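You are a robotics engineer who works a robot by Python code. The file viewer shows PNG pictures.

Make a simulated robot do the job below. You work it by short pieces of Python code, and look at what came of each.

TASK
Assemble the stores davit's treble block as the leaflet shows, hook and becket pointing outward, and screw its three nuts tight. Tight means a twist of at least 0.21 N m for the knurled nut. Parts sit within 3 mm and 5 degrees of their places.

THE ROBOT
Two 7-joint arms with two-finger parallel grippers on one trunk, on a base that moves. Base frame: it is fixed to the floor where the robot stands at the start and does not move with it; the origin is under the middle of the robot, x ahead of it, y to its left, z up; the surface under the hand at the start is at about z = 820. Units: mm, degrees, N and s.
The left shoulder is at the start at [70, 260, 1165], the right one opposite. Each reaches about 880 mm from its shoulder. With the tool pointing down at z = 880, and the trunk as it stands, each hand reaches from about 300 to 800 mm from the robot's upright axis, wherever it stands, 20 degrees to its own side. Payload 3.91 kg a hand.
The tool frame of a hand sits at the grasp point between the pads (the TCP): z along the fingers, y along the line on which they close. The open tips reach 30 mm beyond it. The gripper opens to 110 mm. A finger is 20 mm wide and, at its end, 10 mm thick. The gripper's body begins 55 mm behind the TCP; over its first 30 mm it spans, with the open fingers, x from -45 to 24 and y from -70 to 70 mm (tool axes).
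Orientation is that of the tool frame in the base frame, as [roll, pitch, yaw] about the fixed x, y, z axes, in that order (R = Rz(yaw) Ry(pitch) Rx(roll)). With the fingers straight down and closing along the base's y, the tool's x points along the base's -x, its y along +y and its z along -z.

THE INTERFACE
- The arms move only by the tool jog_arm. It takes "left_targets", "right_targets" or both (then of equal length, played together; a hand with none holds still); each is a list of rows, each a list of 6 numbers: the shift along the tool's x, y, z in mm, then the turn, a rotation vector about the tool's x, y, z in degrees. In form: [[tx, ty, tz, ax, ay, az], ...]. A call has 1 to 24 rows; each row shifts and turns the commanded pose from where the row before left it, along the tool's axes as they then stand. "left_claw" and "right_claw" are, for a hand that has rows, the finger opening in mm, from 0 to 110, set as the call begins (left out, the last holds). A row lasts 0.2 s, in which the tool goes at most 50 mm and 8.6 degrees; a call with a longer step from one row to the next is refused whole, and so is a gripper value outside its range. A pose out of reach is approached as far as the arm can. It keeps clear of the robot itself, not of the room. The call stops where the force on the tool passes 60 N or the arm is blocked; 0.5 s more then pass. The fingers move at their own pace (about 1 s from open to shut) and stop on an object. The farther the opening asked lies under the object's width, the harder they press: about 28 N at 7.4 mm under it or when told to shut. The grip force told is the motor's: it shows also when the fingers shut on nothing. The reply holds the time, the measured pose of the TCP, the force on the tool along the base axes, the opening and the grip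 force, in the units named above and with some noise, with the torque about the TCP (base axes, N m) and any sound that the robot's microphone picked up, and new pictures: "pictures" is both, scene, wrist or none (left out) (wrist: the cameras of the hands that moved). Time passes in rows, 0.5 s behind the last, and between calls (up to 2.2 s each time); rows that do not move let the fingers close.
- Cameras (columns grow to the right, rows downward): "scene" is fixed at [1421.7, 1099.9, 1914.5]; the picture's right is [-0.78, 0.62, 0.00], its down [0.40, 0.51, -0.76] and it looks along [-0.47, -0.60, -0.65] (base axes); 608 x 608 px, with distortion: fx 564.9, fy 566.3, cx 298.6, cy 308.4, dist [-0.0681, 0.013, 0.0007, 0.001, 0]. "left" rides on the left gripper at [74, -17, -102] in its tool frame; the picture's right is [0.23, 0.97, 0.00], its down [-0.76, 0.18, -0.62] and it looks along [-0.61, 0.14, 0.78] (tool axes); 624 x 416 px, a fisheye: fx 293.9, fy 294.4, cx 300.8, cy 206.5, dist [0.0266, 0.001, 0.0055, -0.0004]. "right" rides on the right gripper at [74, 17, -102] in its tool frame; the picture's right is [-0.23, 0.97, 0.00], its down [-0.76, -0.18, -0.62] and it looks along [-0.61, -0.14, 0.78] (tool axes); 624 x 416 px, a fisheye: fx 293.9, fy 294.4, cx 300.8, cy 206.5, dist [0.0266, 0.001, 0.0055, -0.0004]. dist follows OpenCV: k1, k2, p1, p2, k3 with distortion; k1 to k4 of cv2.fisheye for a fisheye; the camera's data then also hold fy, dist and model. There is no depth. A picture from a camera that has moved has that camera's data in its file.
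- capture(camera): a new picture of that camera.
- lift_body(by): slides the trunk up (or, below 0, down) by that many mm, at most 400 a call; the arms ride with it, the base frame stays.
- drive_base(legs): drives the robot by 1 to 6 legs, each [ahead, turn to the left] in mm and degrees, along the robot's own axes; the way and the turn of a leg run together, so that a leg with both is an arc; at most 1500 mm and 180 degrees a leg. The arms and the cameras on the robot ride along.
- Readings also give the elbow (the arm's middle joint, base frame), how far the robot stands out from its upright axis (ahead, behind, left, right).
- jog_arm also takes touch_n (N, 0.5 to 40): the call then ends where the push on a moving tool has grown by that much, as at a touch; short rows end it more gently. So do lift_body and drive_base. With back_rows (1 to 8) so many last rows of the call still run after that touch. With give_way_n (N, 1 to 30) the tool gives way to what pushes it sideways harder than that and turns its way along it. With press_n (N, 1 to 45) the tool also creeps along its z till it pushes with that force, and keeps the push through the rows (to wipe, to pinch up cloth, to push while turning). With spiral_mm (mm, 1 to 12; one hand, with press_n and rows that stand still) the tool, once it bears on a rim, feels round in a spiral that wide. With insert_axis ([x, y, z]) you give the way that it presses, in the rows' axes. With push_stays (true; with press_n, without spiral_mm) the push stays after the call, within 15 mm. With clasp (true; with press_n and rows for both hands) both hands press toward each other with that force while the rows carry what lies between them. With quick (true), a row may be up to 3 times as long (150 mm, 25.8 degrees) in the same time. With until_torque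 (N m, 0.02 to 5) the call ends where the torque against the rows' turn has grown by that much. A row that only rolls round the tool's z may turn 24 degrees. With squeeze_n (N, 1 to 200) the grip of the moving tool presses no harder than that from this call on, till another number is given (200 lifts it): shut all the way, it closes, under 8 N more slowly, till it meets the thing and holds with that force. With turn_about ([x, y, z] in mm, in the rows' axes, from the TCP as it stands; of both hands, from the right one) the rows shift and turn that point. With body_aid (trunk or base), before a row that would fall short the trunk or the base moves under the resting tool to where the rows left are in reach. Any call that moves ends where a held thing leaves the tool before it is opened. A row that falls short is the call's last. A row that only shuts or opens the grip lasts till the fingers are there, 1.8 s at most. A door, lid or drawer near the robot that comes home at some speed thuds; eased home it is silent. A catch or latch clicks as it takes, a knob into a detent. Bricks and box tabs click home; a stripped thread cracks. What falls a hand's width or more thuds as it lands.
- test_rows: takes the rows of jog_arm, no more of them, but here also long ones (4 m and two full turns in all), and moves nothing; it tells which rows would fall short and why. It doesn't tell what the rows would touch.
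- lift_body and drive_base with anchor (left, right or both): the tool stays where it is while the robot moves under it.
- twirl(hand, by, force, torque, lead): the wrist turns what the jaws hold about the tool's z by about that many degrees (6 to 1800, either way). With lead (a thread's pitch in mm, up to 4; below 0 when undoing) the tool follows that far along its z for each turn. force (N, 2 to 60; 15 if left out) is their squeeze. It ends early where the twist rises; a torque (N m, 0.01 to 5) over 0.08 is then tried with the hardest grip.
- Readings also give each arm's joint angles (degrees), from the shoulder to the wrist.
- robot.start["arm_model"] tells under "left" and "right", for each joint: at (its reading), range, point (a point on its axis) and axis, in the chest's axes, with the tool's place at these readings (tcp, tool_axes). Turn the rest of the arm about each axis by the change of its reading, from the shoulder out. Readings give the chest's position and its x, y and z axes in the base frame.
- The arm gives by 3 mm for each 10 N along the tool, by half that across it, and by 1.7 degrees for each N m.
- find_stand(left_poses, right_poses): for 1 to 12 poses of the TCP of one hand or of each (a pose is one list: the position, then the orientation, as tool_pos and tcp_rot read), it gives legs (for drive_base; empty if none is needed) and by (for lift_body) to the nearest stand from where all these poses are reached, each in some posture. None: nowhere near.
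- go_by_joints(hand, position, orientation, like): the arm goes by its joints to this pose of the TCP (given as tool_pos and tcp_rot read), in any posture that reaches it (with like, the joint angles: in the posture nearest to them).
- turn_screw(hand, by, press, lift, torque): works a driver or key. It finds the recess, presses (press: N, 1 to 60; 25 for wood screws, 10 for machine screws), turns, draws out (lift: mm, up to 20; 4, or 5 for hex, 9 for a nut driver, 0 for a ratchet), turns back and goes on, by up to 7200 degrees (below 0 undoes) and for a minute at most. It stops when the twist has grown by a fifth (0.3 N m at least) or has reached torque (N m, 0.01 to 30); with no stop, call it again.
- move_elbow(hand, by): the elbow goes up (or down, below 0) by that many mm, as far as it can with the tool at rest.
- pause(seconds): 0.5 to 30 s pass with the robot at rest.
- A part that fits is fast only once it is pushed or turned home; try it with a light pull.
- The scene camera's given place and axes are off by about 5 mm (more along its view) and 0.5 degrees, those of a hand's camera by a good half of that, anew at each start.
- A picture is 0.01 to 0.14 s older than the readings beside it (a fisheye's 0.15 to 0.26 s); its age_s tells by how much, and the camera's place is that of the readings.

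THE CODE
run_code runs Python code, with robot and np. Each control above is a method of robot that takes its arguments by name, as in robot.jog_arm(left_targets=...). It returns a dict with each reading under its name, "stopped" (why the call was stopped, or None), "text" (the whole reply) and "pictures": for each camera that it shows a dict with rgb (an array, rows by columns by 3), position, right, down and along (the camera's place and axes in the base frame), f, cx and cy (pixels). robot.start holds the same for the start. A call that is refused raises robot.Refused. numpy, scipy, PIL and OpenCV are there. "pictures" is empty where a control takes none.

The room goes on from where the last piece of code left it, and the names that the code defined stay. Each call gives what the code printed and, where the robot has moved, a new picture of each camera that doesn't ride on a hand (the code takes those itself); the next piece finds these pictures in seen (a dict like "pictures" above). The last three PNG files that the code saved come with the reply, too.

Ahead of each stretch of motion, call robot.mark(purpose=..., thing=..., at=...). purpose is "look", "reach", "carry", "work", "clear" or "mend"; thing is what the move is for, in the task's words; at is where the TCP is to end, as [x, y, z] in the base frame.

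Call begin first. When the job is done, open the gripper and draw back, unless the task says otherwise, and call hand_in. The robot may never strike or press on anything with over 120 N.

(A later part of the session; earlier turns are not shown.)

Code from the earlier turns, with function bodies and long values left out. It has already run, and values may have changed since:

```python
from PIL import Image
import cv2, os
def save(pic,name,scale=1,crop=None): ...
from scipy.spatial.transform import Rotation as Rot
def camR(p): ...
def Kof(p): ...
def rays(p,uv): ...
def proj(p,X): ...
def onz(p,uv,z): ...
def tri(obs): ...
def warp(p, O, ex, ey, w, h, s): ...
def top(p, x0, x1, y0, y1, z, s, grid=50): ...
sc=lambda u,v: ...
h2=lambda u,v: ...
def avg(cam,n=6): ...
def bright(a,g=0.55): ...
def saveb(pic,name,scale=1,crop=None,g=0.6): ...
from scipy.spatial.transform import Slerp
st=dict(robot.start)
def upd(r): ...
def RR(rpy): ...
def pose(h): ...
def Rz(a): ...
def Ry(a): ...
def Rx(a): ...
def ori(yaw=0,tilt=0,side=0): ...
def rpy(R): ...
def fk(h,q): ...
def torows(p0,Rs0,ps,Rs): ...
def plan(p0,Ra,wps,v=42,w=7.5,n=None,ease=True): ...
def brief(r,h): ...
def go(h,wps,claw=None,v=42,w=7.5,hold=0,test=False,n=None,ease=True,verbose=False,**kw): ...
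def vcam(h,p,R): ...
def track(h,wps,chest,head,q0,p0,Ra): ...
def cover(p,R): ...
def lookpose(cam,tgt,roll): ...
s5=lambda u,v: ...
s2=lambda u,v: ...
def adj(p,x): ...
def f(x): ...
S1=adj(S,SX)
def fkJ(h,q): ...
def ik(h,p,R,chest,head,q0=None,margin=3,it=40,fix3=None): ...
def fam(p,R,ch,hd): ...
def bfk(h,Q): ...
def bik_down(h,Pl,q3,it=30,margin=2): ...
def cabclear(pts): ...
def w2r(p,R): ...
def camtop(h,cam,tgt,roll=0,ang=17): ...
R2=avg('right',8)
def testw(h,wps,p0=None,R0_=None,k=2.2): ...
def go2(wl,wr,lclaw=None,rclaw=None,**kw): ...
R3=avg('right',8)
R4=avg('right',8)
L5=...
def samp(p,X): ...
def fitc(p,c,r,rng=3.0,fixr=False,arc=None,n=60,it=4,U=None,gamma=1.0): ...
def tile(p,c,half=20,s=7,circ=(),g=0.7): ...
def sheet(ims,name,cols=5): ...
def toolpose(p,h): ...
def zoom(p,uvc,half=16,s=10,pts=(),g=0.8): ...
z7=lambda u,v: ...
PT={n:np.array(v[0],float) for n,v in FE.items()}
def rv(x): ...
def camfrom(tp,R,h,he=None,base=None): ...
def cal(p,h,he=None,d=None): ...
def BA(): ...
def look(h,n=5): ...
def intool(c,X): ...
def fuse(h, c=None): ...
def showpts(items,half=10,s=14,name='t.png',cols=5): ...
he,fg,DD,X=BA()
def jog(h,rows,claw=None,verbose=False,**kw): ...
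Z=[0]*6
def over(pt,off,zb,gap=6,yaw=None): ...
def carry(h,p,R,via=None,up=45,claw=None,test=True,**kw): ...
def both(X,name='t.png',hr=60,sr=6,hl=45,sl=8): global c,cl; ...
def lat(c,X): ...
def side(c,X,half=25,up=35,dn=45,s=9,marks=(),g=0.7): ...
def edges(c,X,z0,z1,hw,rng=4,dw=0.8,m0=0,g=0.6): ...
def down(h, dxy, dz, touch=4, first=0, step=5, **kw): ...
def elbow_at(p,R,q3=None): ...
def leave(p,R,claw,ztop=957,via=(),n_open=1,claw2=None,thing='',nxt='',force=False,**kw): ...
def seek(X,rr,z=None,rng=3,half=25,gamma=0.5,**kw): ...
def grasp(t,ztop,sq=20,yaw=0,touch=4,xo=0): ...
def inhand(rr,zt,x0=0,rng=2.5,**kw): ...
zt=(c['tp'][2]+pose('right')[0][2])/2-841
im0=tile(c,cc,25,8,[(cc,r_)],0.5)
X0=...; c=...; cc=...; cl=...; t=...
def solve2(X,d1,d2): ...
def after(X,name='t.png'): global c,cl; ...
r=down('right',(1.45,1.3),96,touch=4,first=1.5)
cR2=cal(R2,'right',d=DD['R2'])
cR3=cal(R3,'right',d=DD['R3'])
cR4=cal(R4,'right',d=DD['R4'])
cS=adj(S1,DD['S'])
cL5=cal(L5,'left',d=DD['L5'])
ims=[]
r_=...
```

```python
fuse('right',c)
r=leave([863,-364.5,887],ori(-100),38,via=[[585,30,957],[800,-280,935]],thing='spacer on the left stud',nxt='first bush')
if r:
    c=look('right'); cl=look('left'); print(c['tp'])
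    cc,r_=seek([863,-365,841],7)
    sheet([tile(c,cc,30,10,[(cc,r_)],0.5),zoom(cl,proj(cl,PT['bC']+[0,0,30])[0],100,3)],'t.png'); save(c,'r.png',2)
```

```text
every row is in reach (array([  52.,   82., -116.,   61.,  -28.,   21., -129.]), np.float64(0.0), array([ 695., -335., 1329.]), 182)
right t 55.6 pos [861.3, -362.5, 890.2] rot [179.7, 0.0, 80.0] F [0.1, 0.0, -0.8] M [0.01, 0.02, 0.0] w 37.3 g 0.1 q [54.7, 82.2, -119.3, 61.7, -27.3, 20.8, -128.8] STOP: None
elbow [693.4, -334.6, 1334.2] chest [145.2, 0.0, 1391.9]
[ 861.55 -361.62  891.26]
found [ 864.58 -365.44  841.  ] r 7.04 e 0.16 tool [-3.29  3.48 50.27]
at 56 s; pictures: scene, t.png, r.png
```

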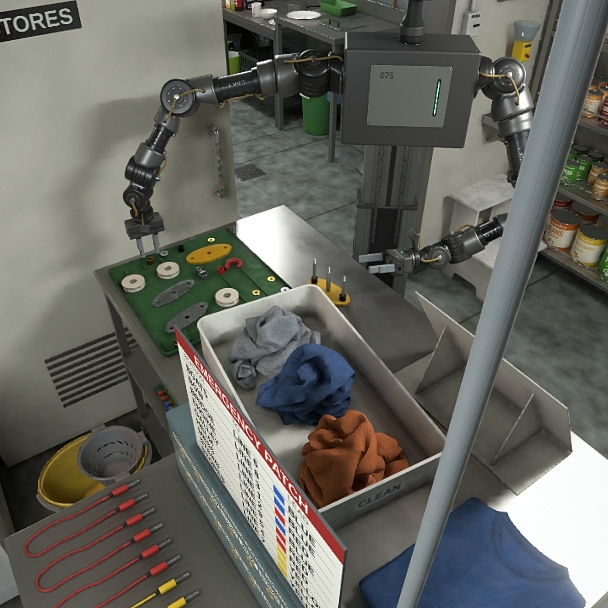

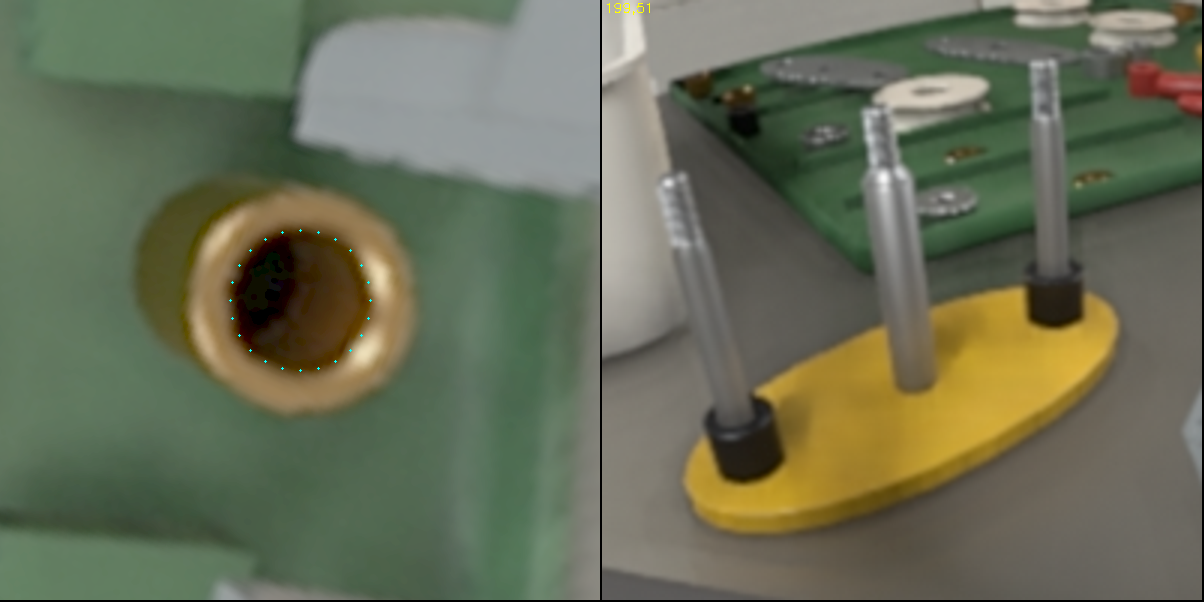

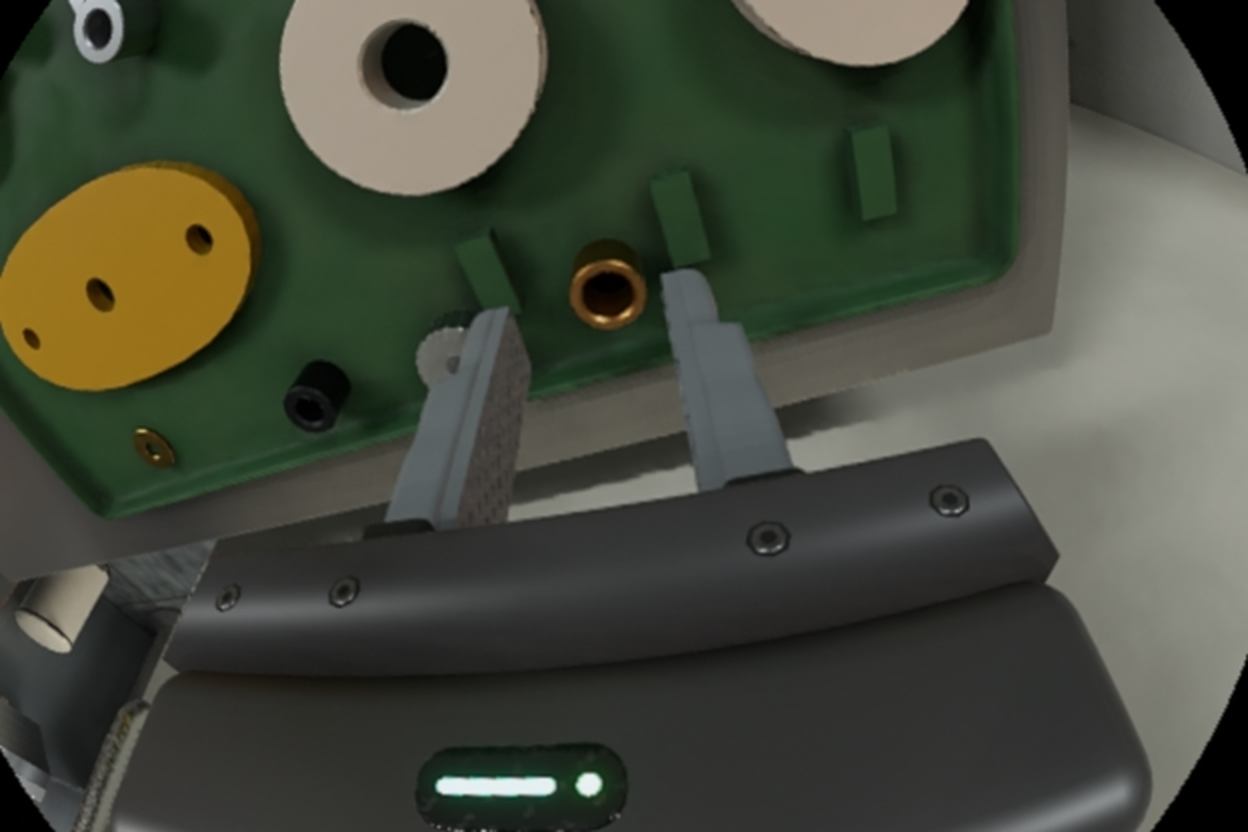

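```python
CP={}
def meas(h): return np.array(st[h+'_tool_pos'],float),RR(st[h+'_tcp_rot'])
def pose(h):
    if h not in CP: CP[h]=list(meas(h))+[1]
    return CP[h][0].copy(),CP[h][1].copy()
def fuse(h,c=None): return pose(h)
class Arm:
    def jog_arm(self,**k):
        for h in ('left','right'): pose(h)
        r=robot.jog_arm(**k); upd(r)
        for h in ('left','right'):
            rows=k.get(h+'_targets')
            if not rows: continue
            p,R,n=CP[h]
            for w in rows: p=p+R@np.array(w[:3],float); R=R@rv(w[3:])
            pm,Rm=meas(h)
            if not any(x in k for x in('turn_about',)):
                cc_=cal(robot.capture(camera=h)['pictures'][h],h); pm=(pm+cc_['tp'])/2; Rm=Rot.from_matrix([Rm,cc_['R']]).mean().as_matrix()
            dp=pm-p; dr=np.degrees(Rot.from_matrix(Rm@R.T).as_rotvec())
            odd=bool(r['stopped']) or any(x in k for x in('press_n','give_way_n','turn_about')) or np.linalg.norm(dp)>7
            if np.linalg.norm(dr)>1.5: n=0
            moved=np.abs(np.array(rows)).sum()>0
            g=1 if odd else (0.4 if moved else 0.15); gr=max(0.2,1/(n+1)) if moved or n==0 else 0.05
            CP[h]=[p+g*dp,rv(gr*dr)@R,n+1 if moved else max(n,1)]; self.last=(dp.round(1),dr.round(2))
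        return r
arm=Arm()
def brief(r,h):
    print(h,'t',r['time_s'],'pos',r[h+'_tool_pos'],'rot',r[h+'_tcp_rot'],'F',r[h+'_wrist_force'],'M',r[h+'_moment'],'w',r[h+'_gripper_width'],'g',r[h+'_finger_force'],'q7',r[h+'_joint angles'][6],'dev',*getattr(arm,'last',()),'STOP:',r['stopped'] and r['stopped'][:90])
def jog(h,rows,claw=None,verbose=False,**kw):
    a={h+'_targets':[list(map(float,r))+[0.]*(6-len(r)) for r in rows]}
    if claw is not None: a[h+'_claw']=claw
    r=arm.jog_arm(**a,**kw); brief(r,h)
    if verbose: print(r['text'])
    return r
def runrows(h,rows,claw=None,**kw):
    k=-(-len(rows)//24); m=-(-len(rows)//k)
    for i in range(0,len(rows),m):
        a={h+'_targets':rows[i:i+m]}
        if claw is not None: a[h+'_claw']=claw
        r=arm.jog_arm(**a,**kw)
        if r['stopped']: break
    return r
def go(h,wps,claw=None,v=46,w=8.2,hold=0,n=None,ease=True,**kw):
    p,R=pose(h); r=runrows(h,plan(p,R,wps,v,w,n,ease)+[Z]*hold,claw,**kw); brief(r,h); return r
def viaR(a,Ra,via,p,R):
    via=[np.array(v,float) for v in via]
    if not via: return [(np.array(p,float),R)]
    d=np.r_[0,np.cumsum(np.linalg.norm(np.diff([a]+via+[np.array(p,float)],axis=0),axis=1))]
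    return list(zip(via,Slerp([0,d[-1]],Rot.from_matrix([Ra,R]))(d[1:-1]).as_matrix()))+[(np.array(p,float),R)]
def leave(p,R,claw,ztop=957,via=(),claw2=None,thing='',nxt='',force=False,**kw):
    h='right'; p0,Ra=pose(h); a=np.array([p0[0],p0[1],ztop]); wps=viaR(a,Ra,via,p,R)
    t=testw(h,[(a-[0,0,10],Ra),(a,Ra)]+wps); eb=elbow_at(p,R); print(t,eb)
    if ('every row' not in t or eb[3]<95) and not force: return None
    robot.mark(purpose='clear',thing=thing,at=a.tolist())
    r=arm.jog_arm(right_targets=[Z]+plan(p0,Ra,[(a,Ra)],v=38),right_claw=claw)
    if r['stopped']: brief(r,h); return None
    robot.mark(purpose='reach',thing=nxt,at=list(map(float,p)))
    r=go(h,wps,claw=claw if claw2 is None else claw2,hold=1,**kw); print('elbow',r['right_elbow'],'chest',r['chest position']); return r
def grasp(t,ztop,sq=20,yaw=0,touch=4,xo=0,slack=3):
    dz=t[2]-ztop; z0=pose('right')[0][2]
    rows=[[t[0]-xo,t[1]+0.3,min(8,dz/3),0,0,yaw]]+[[0,0,(dz-min(8,dz/3))/3]]*3
    r=jog('right',rows,touch_n=touch)
    if r['stopped'] and z0-pose('right')[0][2]<dz-slack: print(r['text']); return None
    return jog('right',[Z],claw=0,squeeze_n=sq)
r=grasp(intool(c,cc),23.3)
if r:
    c=look('right'); zt=(c['tp'][2]+meas('right')[0][2])/2-841
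    cc,r_,t=inhand(7,zt); im0=tile(c,cc,25,8,[(cc,r_)],0.5)
    if 20<r['right_gripper_width']<24 and abs(t[1])<1.5:
        p,R=over(PT['tC'],t,zt+18,gap=7)
        robot.mark(purpose='carry',thing='bush onto the middle stud',at=[512,110,869])
        r=carry('right',p,R,via=[[780,-270,940],[580,20,965]]); print(p)
        c=look('right'); cl=look('left'); X0=PT['tC']
        mr=[edges(c,X0,850,885,6.5)]
        ml=[edges(cl,X0,860,890,6.6),edges(cl,X0,903,913,4),edges(cl,X0,923,926,11)]
        cc,r_,t=inhand(7,zt); a,r2,e=fitc(c,PT['bC'],6.4,rng=2.5,arc=(20,160),fixr=True); print(cc,a,mr,ml,c['tp'])
        sheet([side(c,X0,up=50,dn=50,marks=mr),side(cl,X0,up=50,dn=50,marks=ml),im0],'t.png')
```

```text
right t 57.1 pos [864.0, -367.8, 863.4] rot [179.8, 0.0, 80.0] F [0.5, 1.5, -0.4] M [-0.01, -0.01, 0.0] w 37.3 g 0.1 q7 -125.0 dev [-0.3 -1.7 -0.3] [ 0.06  0.14 -0.06] STOP: None
right t 58.3 pos [864.2, -368.0, 863.9] rot [179.7, 0.0, 80.0] F [0.4, -0.6, 1.8] M [-0.03, -0.03, -0.02] w 20.5 g 18.4 q7 -125.0 dev [ 0.  -1.2  0.3] [ 0.02  0.01 -0.04] STOP: None
in hand [ 1.76 -0.11 22.49] r 7.09 e 0.15
right t 60.0 pos [773.5, -265.7, 941.4] rot [179.4, 0.0, 83.7] F [-0.6, 0.5, 0.2] M [0.01, -0.01, 0.02] w 0.1 g 21.6 q7 -123.2 dev [ 261.2 -373.7  -21.3] [  0.04  -0.54 -11.66] STOP: stopped in row 7 (right hand): the held thing left the tool; the commanded pose is now the
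elbow [665.3, -378.9, 1380.5] chest [146.7, -2.6, 1390.9]
[512.87 107.87 963.21]
in hand [ 0.49  0.88 22.5 ] r 7.44 e 0.64
[ 775.8  -265.46  919.86] [512.53 109.65 827.97] [(np.float64(-4.0), np.float64(5.7), 850, 885)] [(np.float64(2.8), np.float64(7.05), 860, 890), (np.float64(3.1), np.float64(4.2), 903, 913), (np.float64(-3.6), np.float64(10.35), 923, 926)] [ 774.68 -265.86  942.35]
at 60 s; pictures: scene, t.png
```

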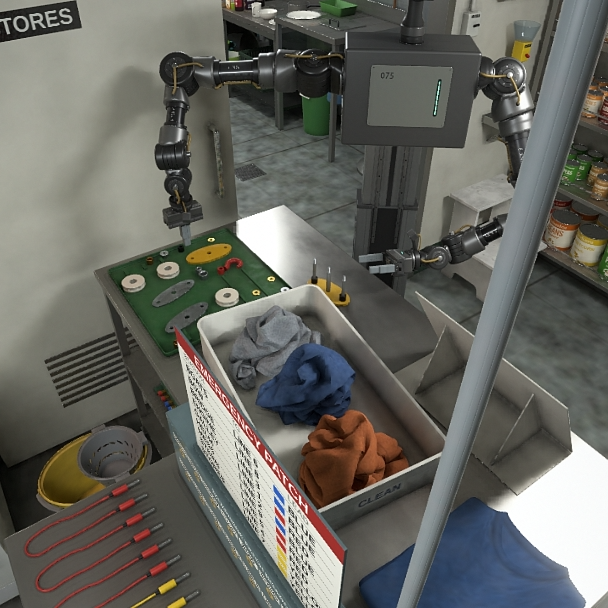

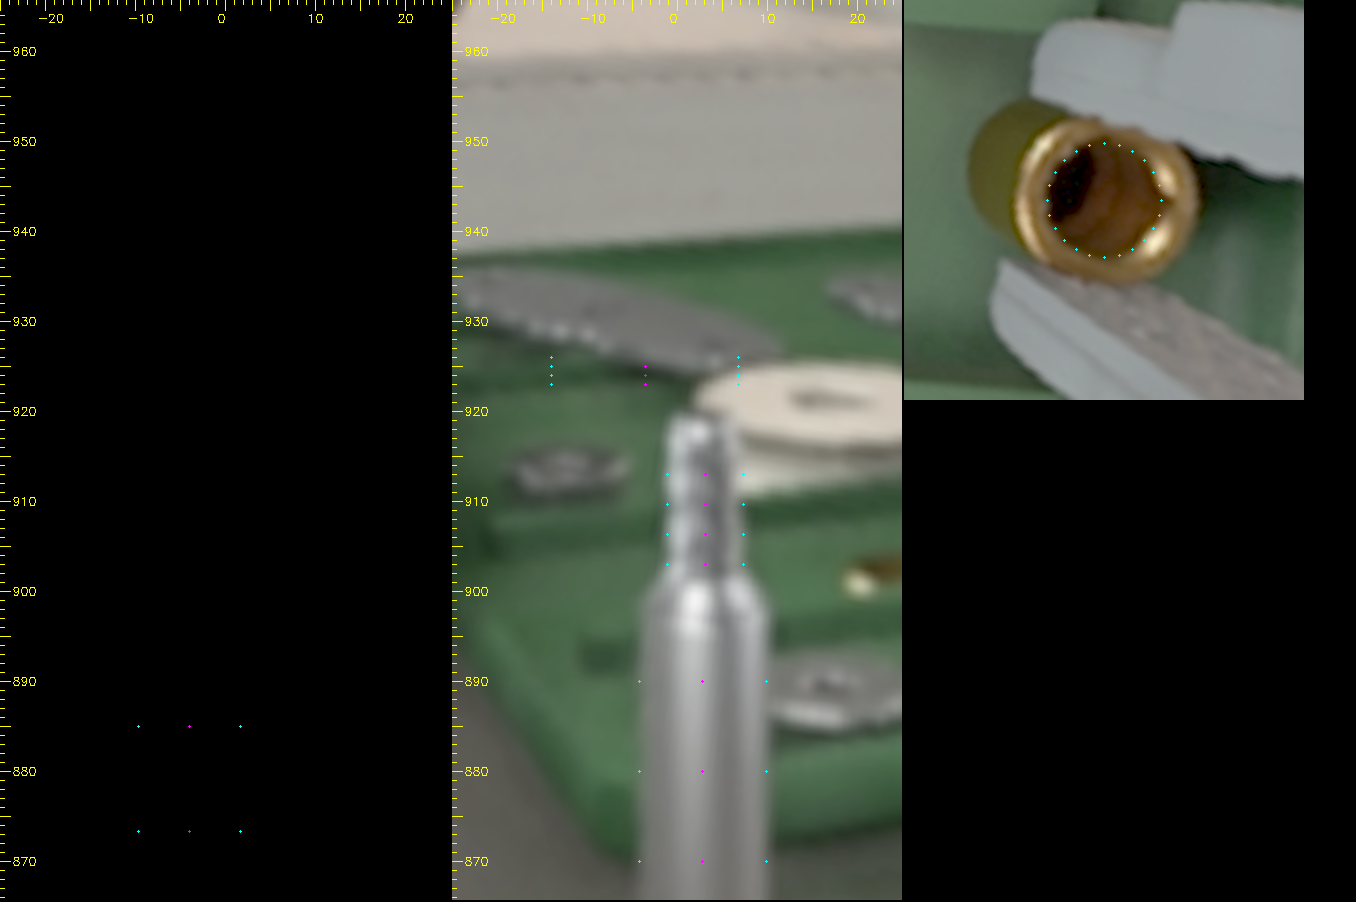

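```python
print(r['text'])
Sn=avg('scene',6); save(c,'r.png',2)
save(Sn,'s.png',6,(90,215,310,365)); save(cl,'l.png',6,(310,30,520,130))
```

```text
time_s: 60.0
left_tool_pos: [391.6, 170.7, 910.9]
left_tcp_rot: [-90.8, -69.8, -118.8]
left_wrist_force: [0.1, 0.4, -0.6]
left_moment: [0.02, 0.01, 0.02]
left_gripper_width: 110.0
left_finger_force: 0.1
left_joint angles: [27.9, 22.8, -108.1, 88.9, 30.0, 17.1, -167.8]
left_elbow: [21.1, 427.8, 1069.7]
right_tool_pos: [773.5, -265.7, 941.4]
right_tcp_rot: [179.4, 0.0, 83.7]
right_wrist_force: [-0.6, 0.5, 0.2]
right_moment: [0.01, -0.01, 0.02]
right_gripper_width: 0.1
right_finger_force: 21.6
right_joint angles: [60.6, 93.7, -107.8, 99.2, -42.8, -5.4, -123.2]
right_elbow: [665.3, -378.9, 1380.5]
right joints allow a turn about the tool's z of: [290.0, -50.0]
trunk travel left (down, up): [-902.0, 38.0]
robot x, y, heading: [143.5, 0.1, 47.5]
stands out: [362.0, 284.0, 455.0, 703.0]
chest position: [146.7, -2.6, 1390.9]
chest axes: [[0.6762, 0.7367, 0.0006], [-0.7367, 0.6762, 0.0014], [0.0006, -0.0014, 1.0]]
stopped in row 7 (right hand): the held thing left the tool; the commanded pose is now the measured one
at 60 s; pictures: r.png, s.png, l.png
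```

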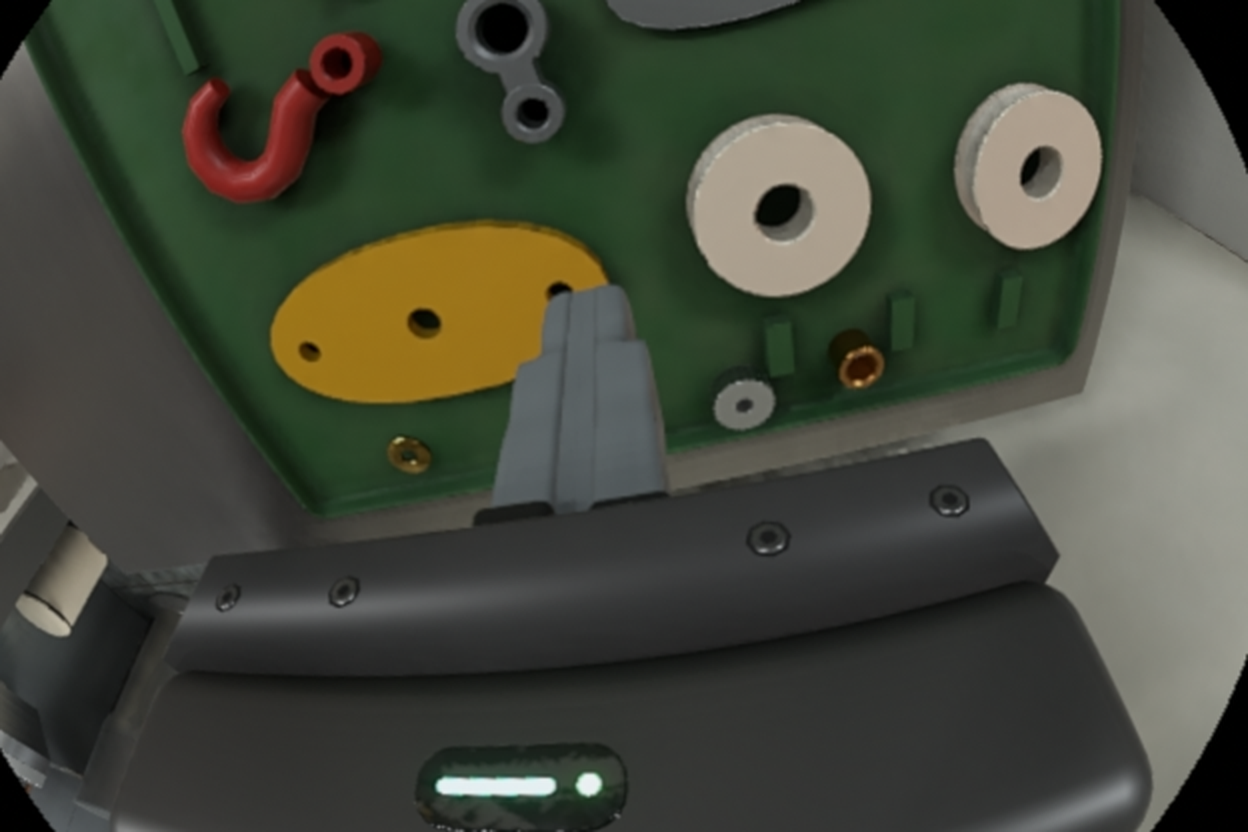

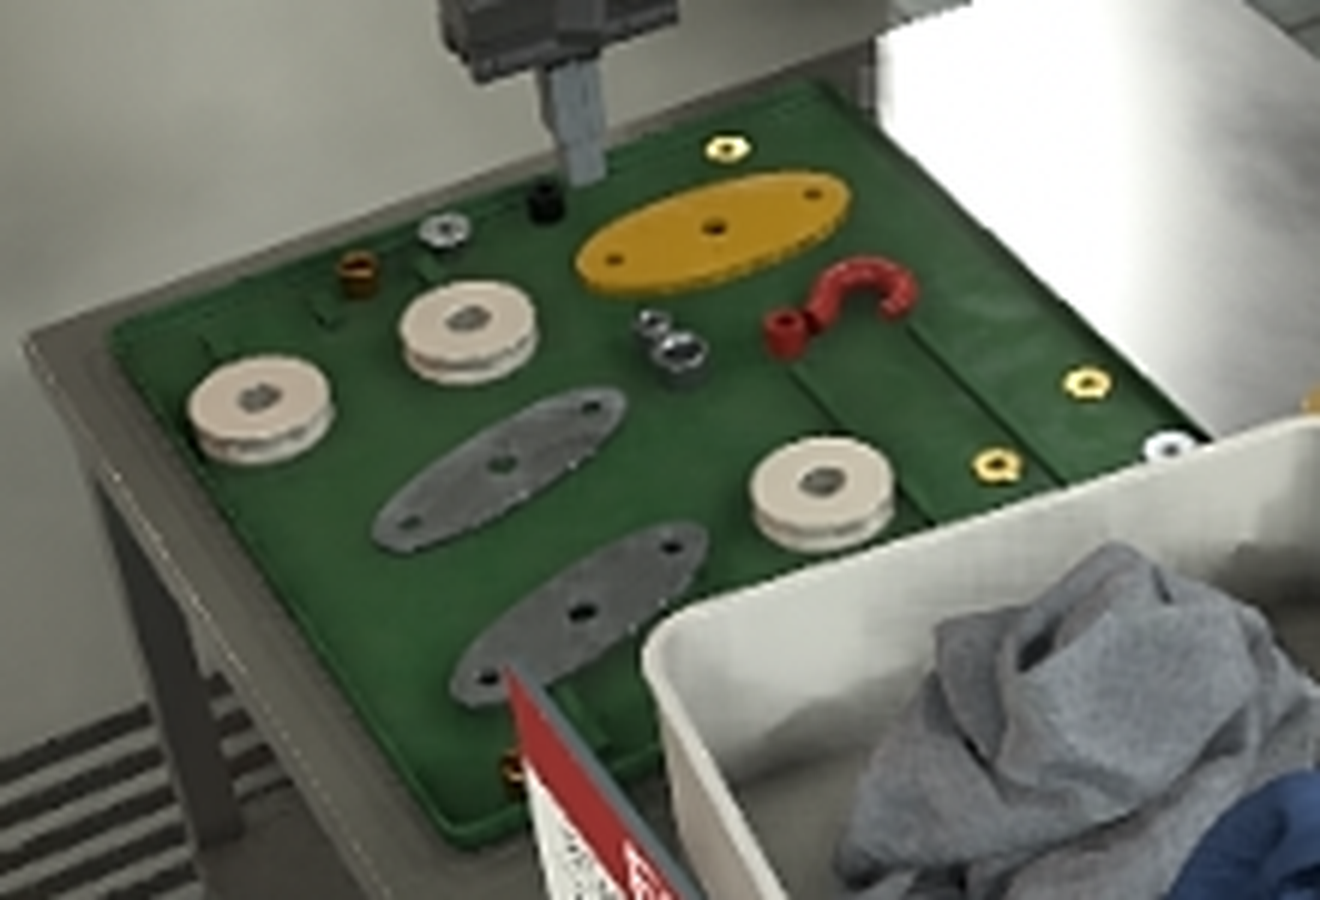

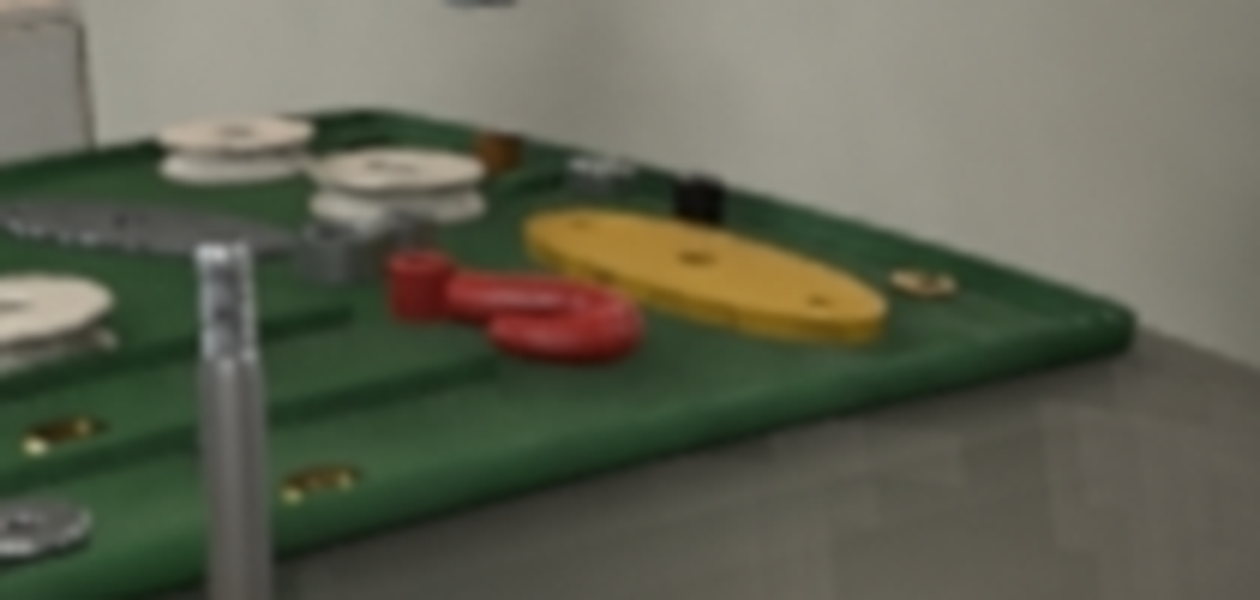

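```python
c7=c
a,r_,e=fitc(c,(864.5,-365,841),11,rng=3,gamma=0.5); print(a,r_)
b,rb,e=fitc(c,(864.5,-364,823),11,rng=3,gamma=0.5,arc=(70,190),fixr=True); print(b,rb)
sheet([tile(c,(864,-365,831),45,7,[(a,r_),(b,rb)],0.5),np.ascontiguousarray(side(c,np.array([864.5,-364.5,832]),30,30,30,10,g=0.5))],'t.png')
for n,rr in [('Sh2',34.8),('Sh3',34.8),('c1',5),('c2',7),('hk',5.2)]:
    a,r_,e=fitc(c,PT[n],rr,rng=4); print(n,a,a-PT[n],round(r_,2))
Image.fromarray(bright(top(c,600,900,-420,-130,831,4.5,grid=20),0.6)).save('t2.png')
```

```text
[ 866.58 -362.18  841.  ] 11.016596400123488
[ 867.18 -364.47  823.  ] 11
Sh2 [ 843.56 -282.4   840.83] [0.28 1.63 0.  ] 34.48
Sh3 [ 958.17 -290.52  841.43] [-1.56  2.51  0.  ] 34.43
c1 [ 633.11 -276.74  831.31] [ 2.45 -0.41  0.  ] 5.35
c2 [ 692.37 -284.21  831.77] [2.48 0.05 0.  ] 7.25
hk [ 714.73 -175.77  841.61] [ 0.97 -1.53  0.  ] 5.65
at 60 s; pictures: t.png, t2.png
```

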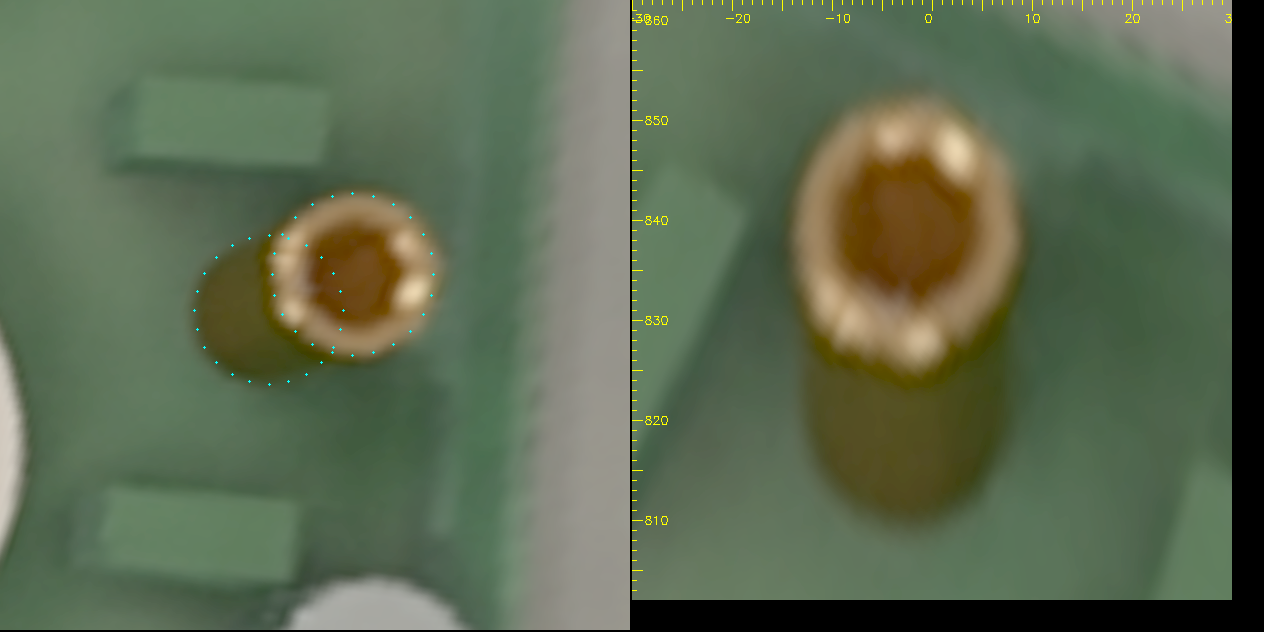

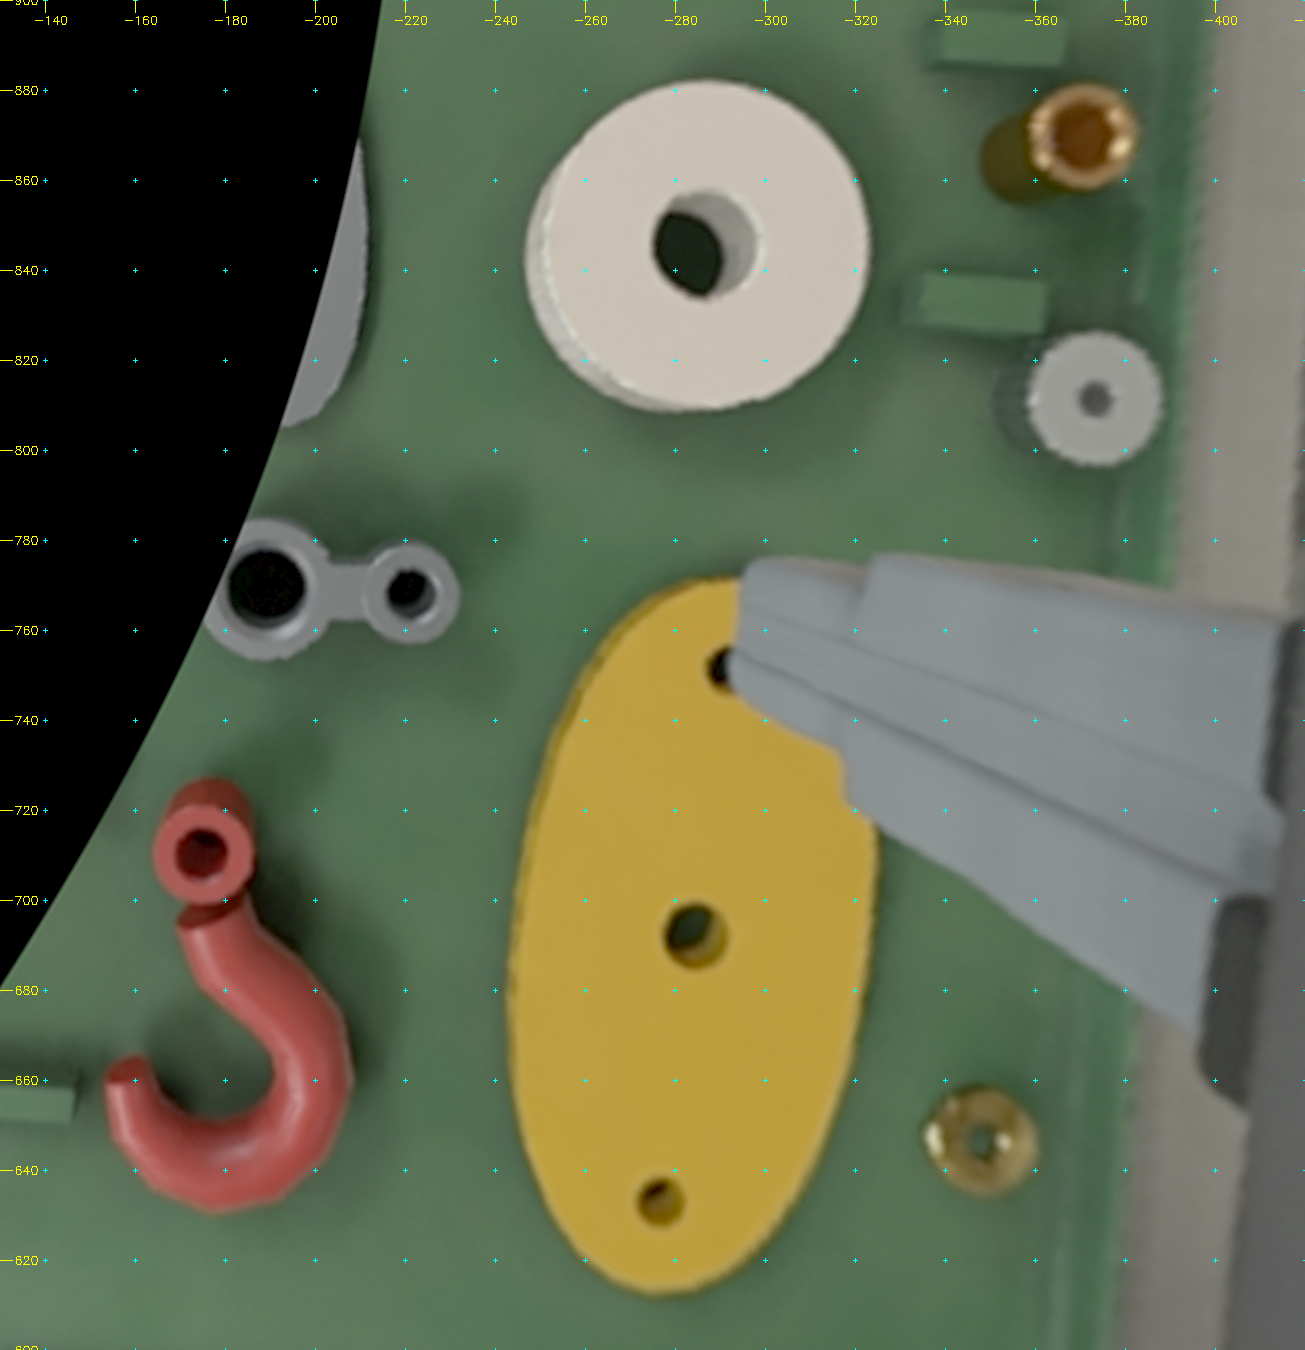

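```python
robot.mark(purpose='mend',thing='first bush, gripped deeper',at=[862,-364,857])
r=go('right',[([840,-340,905],ori(-94.5)),([862,-364,880],ori(-94))],claw=38,hold=1)
c=look('right'); print(c['tp'])
cc,r_=seek([865,-364,839.5],7)
def tooltop(c,z,x0=-40,x1=40,y0=-40,y1=40,s=10,g=0.6,pts=()):
    # plane at world height z, drawn in the tool's axes: up=+x_tool, right=+y_tool
    ex=c['R'][:,0]*[1,1,0]; ex/=np.linalg.norm(ex); ey=np.cross([0,0,-1],ex)
    O=c['tp']+c['R'][:,2]*((z-c['tp'][2])/c['R'][2,2])
    im=np.ascontiguousarray(bright(warp(c,O+x1*ex+y0*ey,ey,-ex,y1-y0,x1-x0,s),g))
    for x in range(int(np.ceil(x0/10))*10,int(x1)+1,10):
        cv2.putText(im,str(x),(2,int((x1-x)*s)+4),0,0.4,(255,255,0),1)
        for y in range(int(np.ceil(y0/10))*10,int(y1)+1,10): cv2.drawMarker(im,(int((y-y0)*s),int((x1-x)*s)),(0,255,255) if x or y else (255,0,255),cv2.MARKER_CROSS,5 if x or y else 15,1)
    for y in range(int(np.ceil(y0/10))*10,int(y1)+1,10): cv2.putText(im,str(y),(int((y-y0)*s)-8,12),0,0.4,(255,255,0),1)
    for q in pts: cv2.circle(im,(int((q[1]-y0)*s),int((x1-q[0])*s)),2,(255,0,0),-1)
    return im
sheet([tooltop(c,831)],'t.png')
```

```text
right t 61.6 pos [862.1, -365.4, 882.0] rot [-180.0, -0.1, 85.7] F [-0.4, 0.2, -0.6] M [0.02, -0.01, 0.0] w 38.2 g 0.1 q7 -135.1 dev [ 0.2 -0.7  1.9] [ 0.16  0.02 -0.32] STOP: None
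[ 862.3  -363.92  881.84]
found [ 865.18 -366.28  839.5 ] r 7.15 e 0.13 tool [-2.29  3.09 42.33]
at 62 s; pictures: scene, t.png
```

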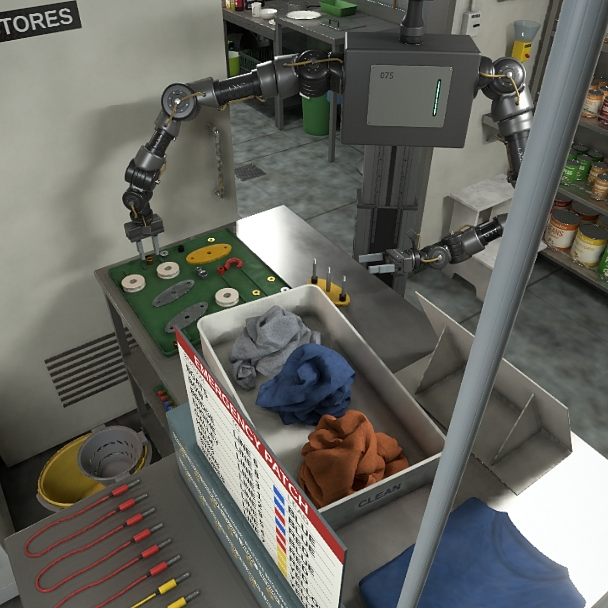

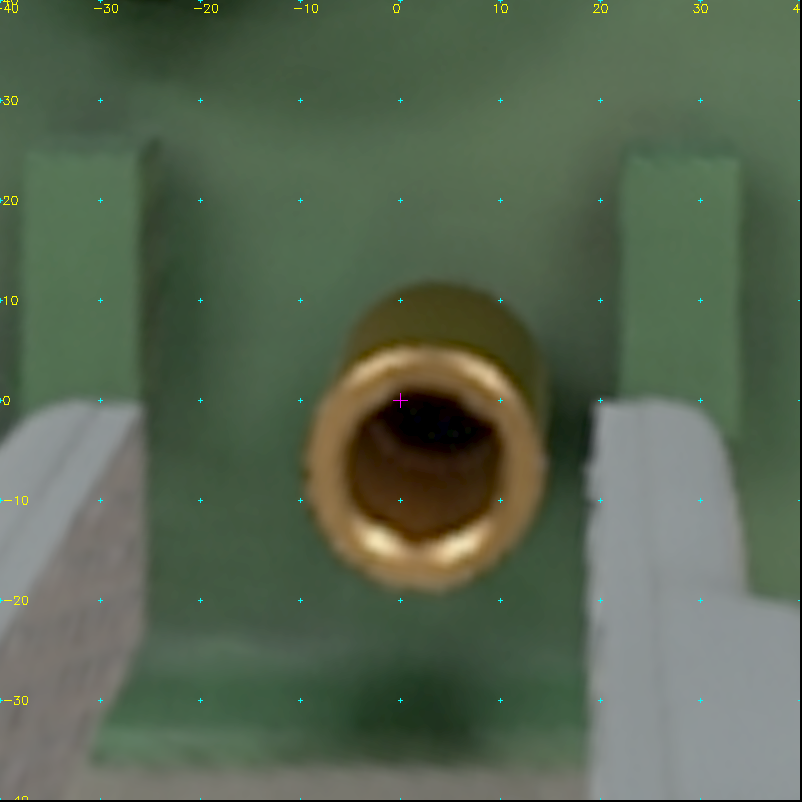

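```python
jog('right',[[-1.8,-1.6,8],[0,0,7],[0,0,3]])
r=jog('right',[Z,[0,0,3.5],[0,0,3.5]],claw=25,touch_n=4)
r=jog('right',[Z],claw=0,squeeze_n=18)
c=look('right'); zt=(c['tp'][2]+meas('right')[0][2])/2-839.7
cc,r_,t=inhand(7,zt); print(zt)
sheet([zoom(c,proj(c,cc)[0],60,7)],'t.png')
```

```text
right t 62.6 pos [860.7, -367.0, 863.8] rot [-180.0, -0.1, 85.7] F [0.5, 0.2, 1.1] M [0.01, -0.01, 0.02] w 38.2 g 0.0 q7 -132.8 dev [-0.2 -0.5  0.5] [ 0.03 -0.03 -0.19] STOP: None
right t 64.1 pos [860.6, -366.5, 855.8] rot [-180.0, -0.1, 85.6] F [0.1, 0.2, 0.1] M [-0.02, 0.01, 0.04] w 24.9 g 0.0 q7 -132.0 dev [ 0.4 -0.5 -0.6] [ 0.02  0.02 -0.15] STOP: None
right t 64.9 pos [860.4, -366.2, 855.3] rot [-180.0, -0.1, 85.6] F [-0.2, 0.9, -0.2] M [-0.01, -0.02, 0.04] w 20.1 g 16.2 q7 -132.0 dev [ 0.1  0.  -0.9] [ 0.01 -0.   -0.12] STOP: None
in hand [ 0.38 -0.14 15.13] r 7.17 e 0.19
15.134119568714596
at 65 s; pictures: scene, t.png
```

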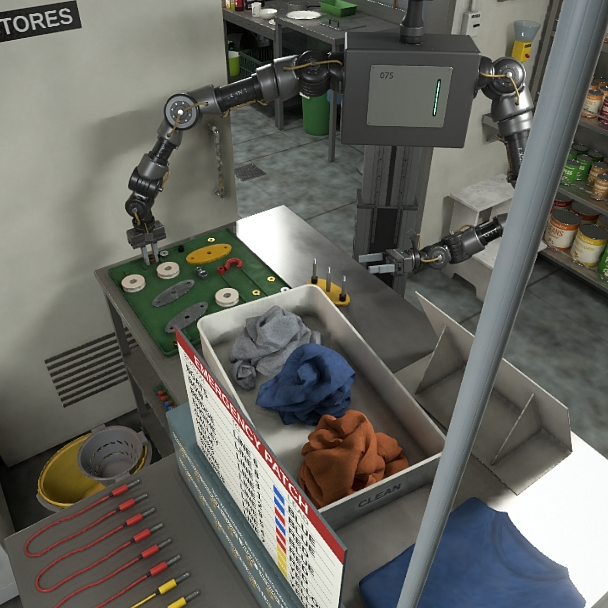

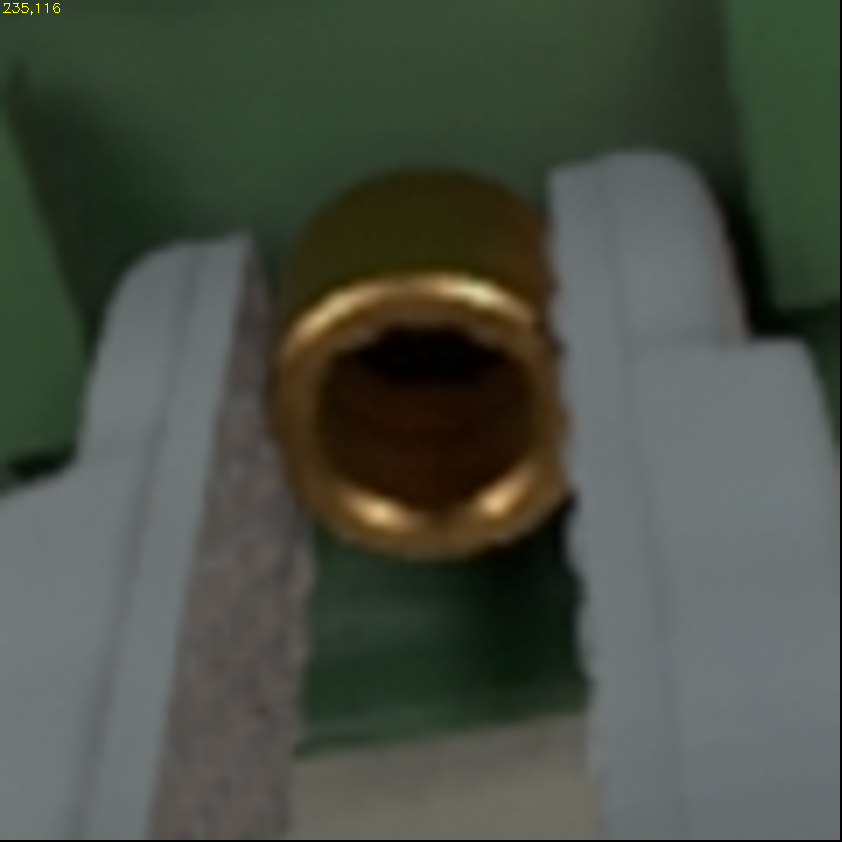

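```python
robot.mark(purpose='carry',thing='bush onto the middle stud',at=[512,110,866])
r=jog('right',[[0,0,-3],[0,0,-6],[0,0,-9],[0,0,-9],Z])
c=look('right'); cc,r_,t=inhand(7,zt)
sheet([zoom(c,proj(c,cc)[0],60,7)],'t.png')
```

```text
right t 66.1 pos [859.7, -365.8, 883.0] rot [-180.0, -0.1, 85.7] F [-0.7, -0.3, -0.4] M [0.01, -0.01, -0.02] w 20.1 g 16.7 q7 -135.1 dev [-0.9  0.1  0.2] [ 0.01 -0.03 -0.06] STOP: None
in hand [ 2.25  0.93 15.14] r 9.05 e 0.26
at 66 s; pictures: scene, t.png
```

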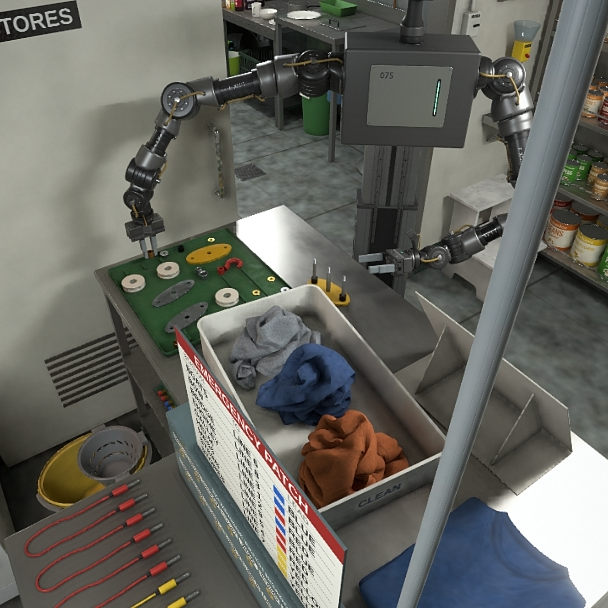

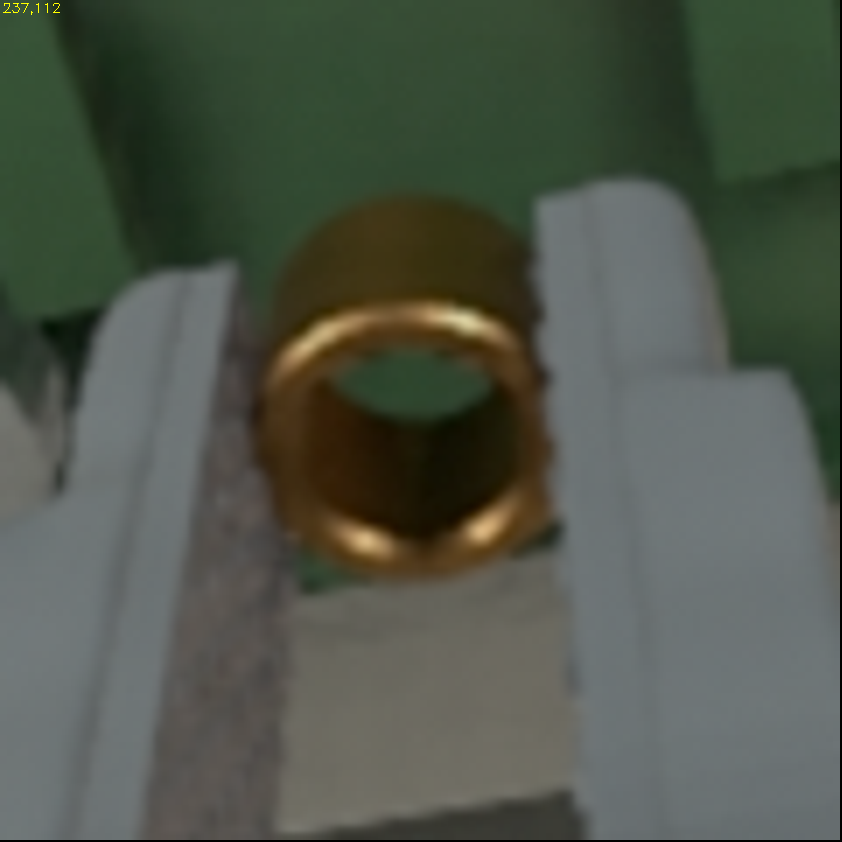

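```python
t=np.array([0.4,-0.15,15.1]); ZB=31.9
p,R=over(PT['tC'],t,ZB,gap=7)
r=carry('right',p,R,via=[[780,-270,935],[580,20,958]],up=15); print(p)
def check(X0,hw_stud,hw_part,zpart,rr,zt,x0=0,zs=(860,890),up=50,dn=50,half=25):
    global c,cl
    c=look('right'); cl=look('left')
    mr=[edges(c,X0,zs[0],min(zs[1],885),hw_stud)]
    ml=[edges(cl,X0,zs[0],zs[1],hw_stud+.2),edges(cl,X0,904,914,4.1),edges(cl,X0,zpart[0],zpart[1],hw_part)]
    cc,r_,t=inhand(rr,zt,x0); e1=lat(c,X0)[0]
    print('right: stud',mr[0][:2],'part',round(float((cc-X0)@e1),2),'| left: stud',ml[0][:2],ml[1][:2],'part',ml[2][:2],'| part at',cc)
    sheet([side(c,X0,half,up=up,dn=dn,marks=mr),side(cl,X0,half,up=up,dn=dn,marks=ml),tile(c,cc,25,8,[(cc,r_)],0.5)],'t.png')
check(PT['tC'],6.6,11,(922,925),7.1,15.1,0.4)
```

```text
right t 69.9 pos [513.5, 109.1, 951.6] rot [-180.0, 0.2, 95.2] F [-0.4, -0.1, 0.1] M [0.01, -0.03, 0.01] w 20.1 g 17.0 q7 -40.3 dev [ 1.   0.2 -2.4] [-0.21 -0.04 -0.14] STOP: None
elbow [723.8, 19.8, 1290.3] chest [146.5, -1.2, 1390.6]
[512.78 109.23 954.63]
in hand [ 1.28 -1.97 15.1 ] r 8.47 e 0.34
right: stud (np.float64(0.8), np.float64(6.8)) part 0.88 | left: stud (np.float64(2.0), np.float64(7.15)) (np.float64(2.15), np.float64(4.35)) part (np.float64(1.75), np.float64(11.65)) | part at [511.9  110.71 937.69]
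at 70 s; pictures: scene, t.png
```

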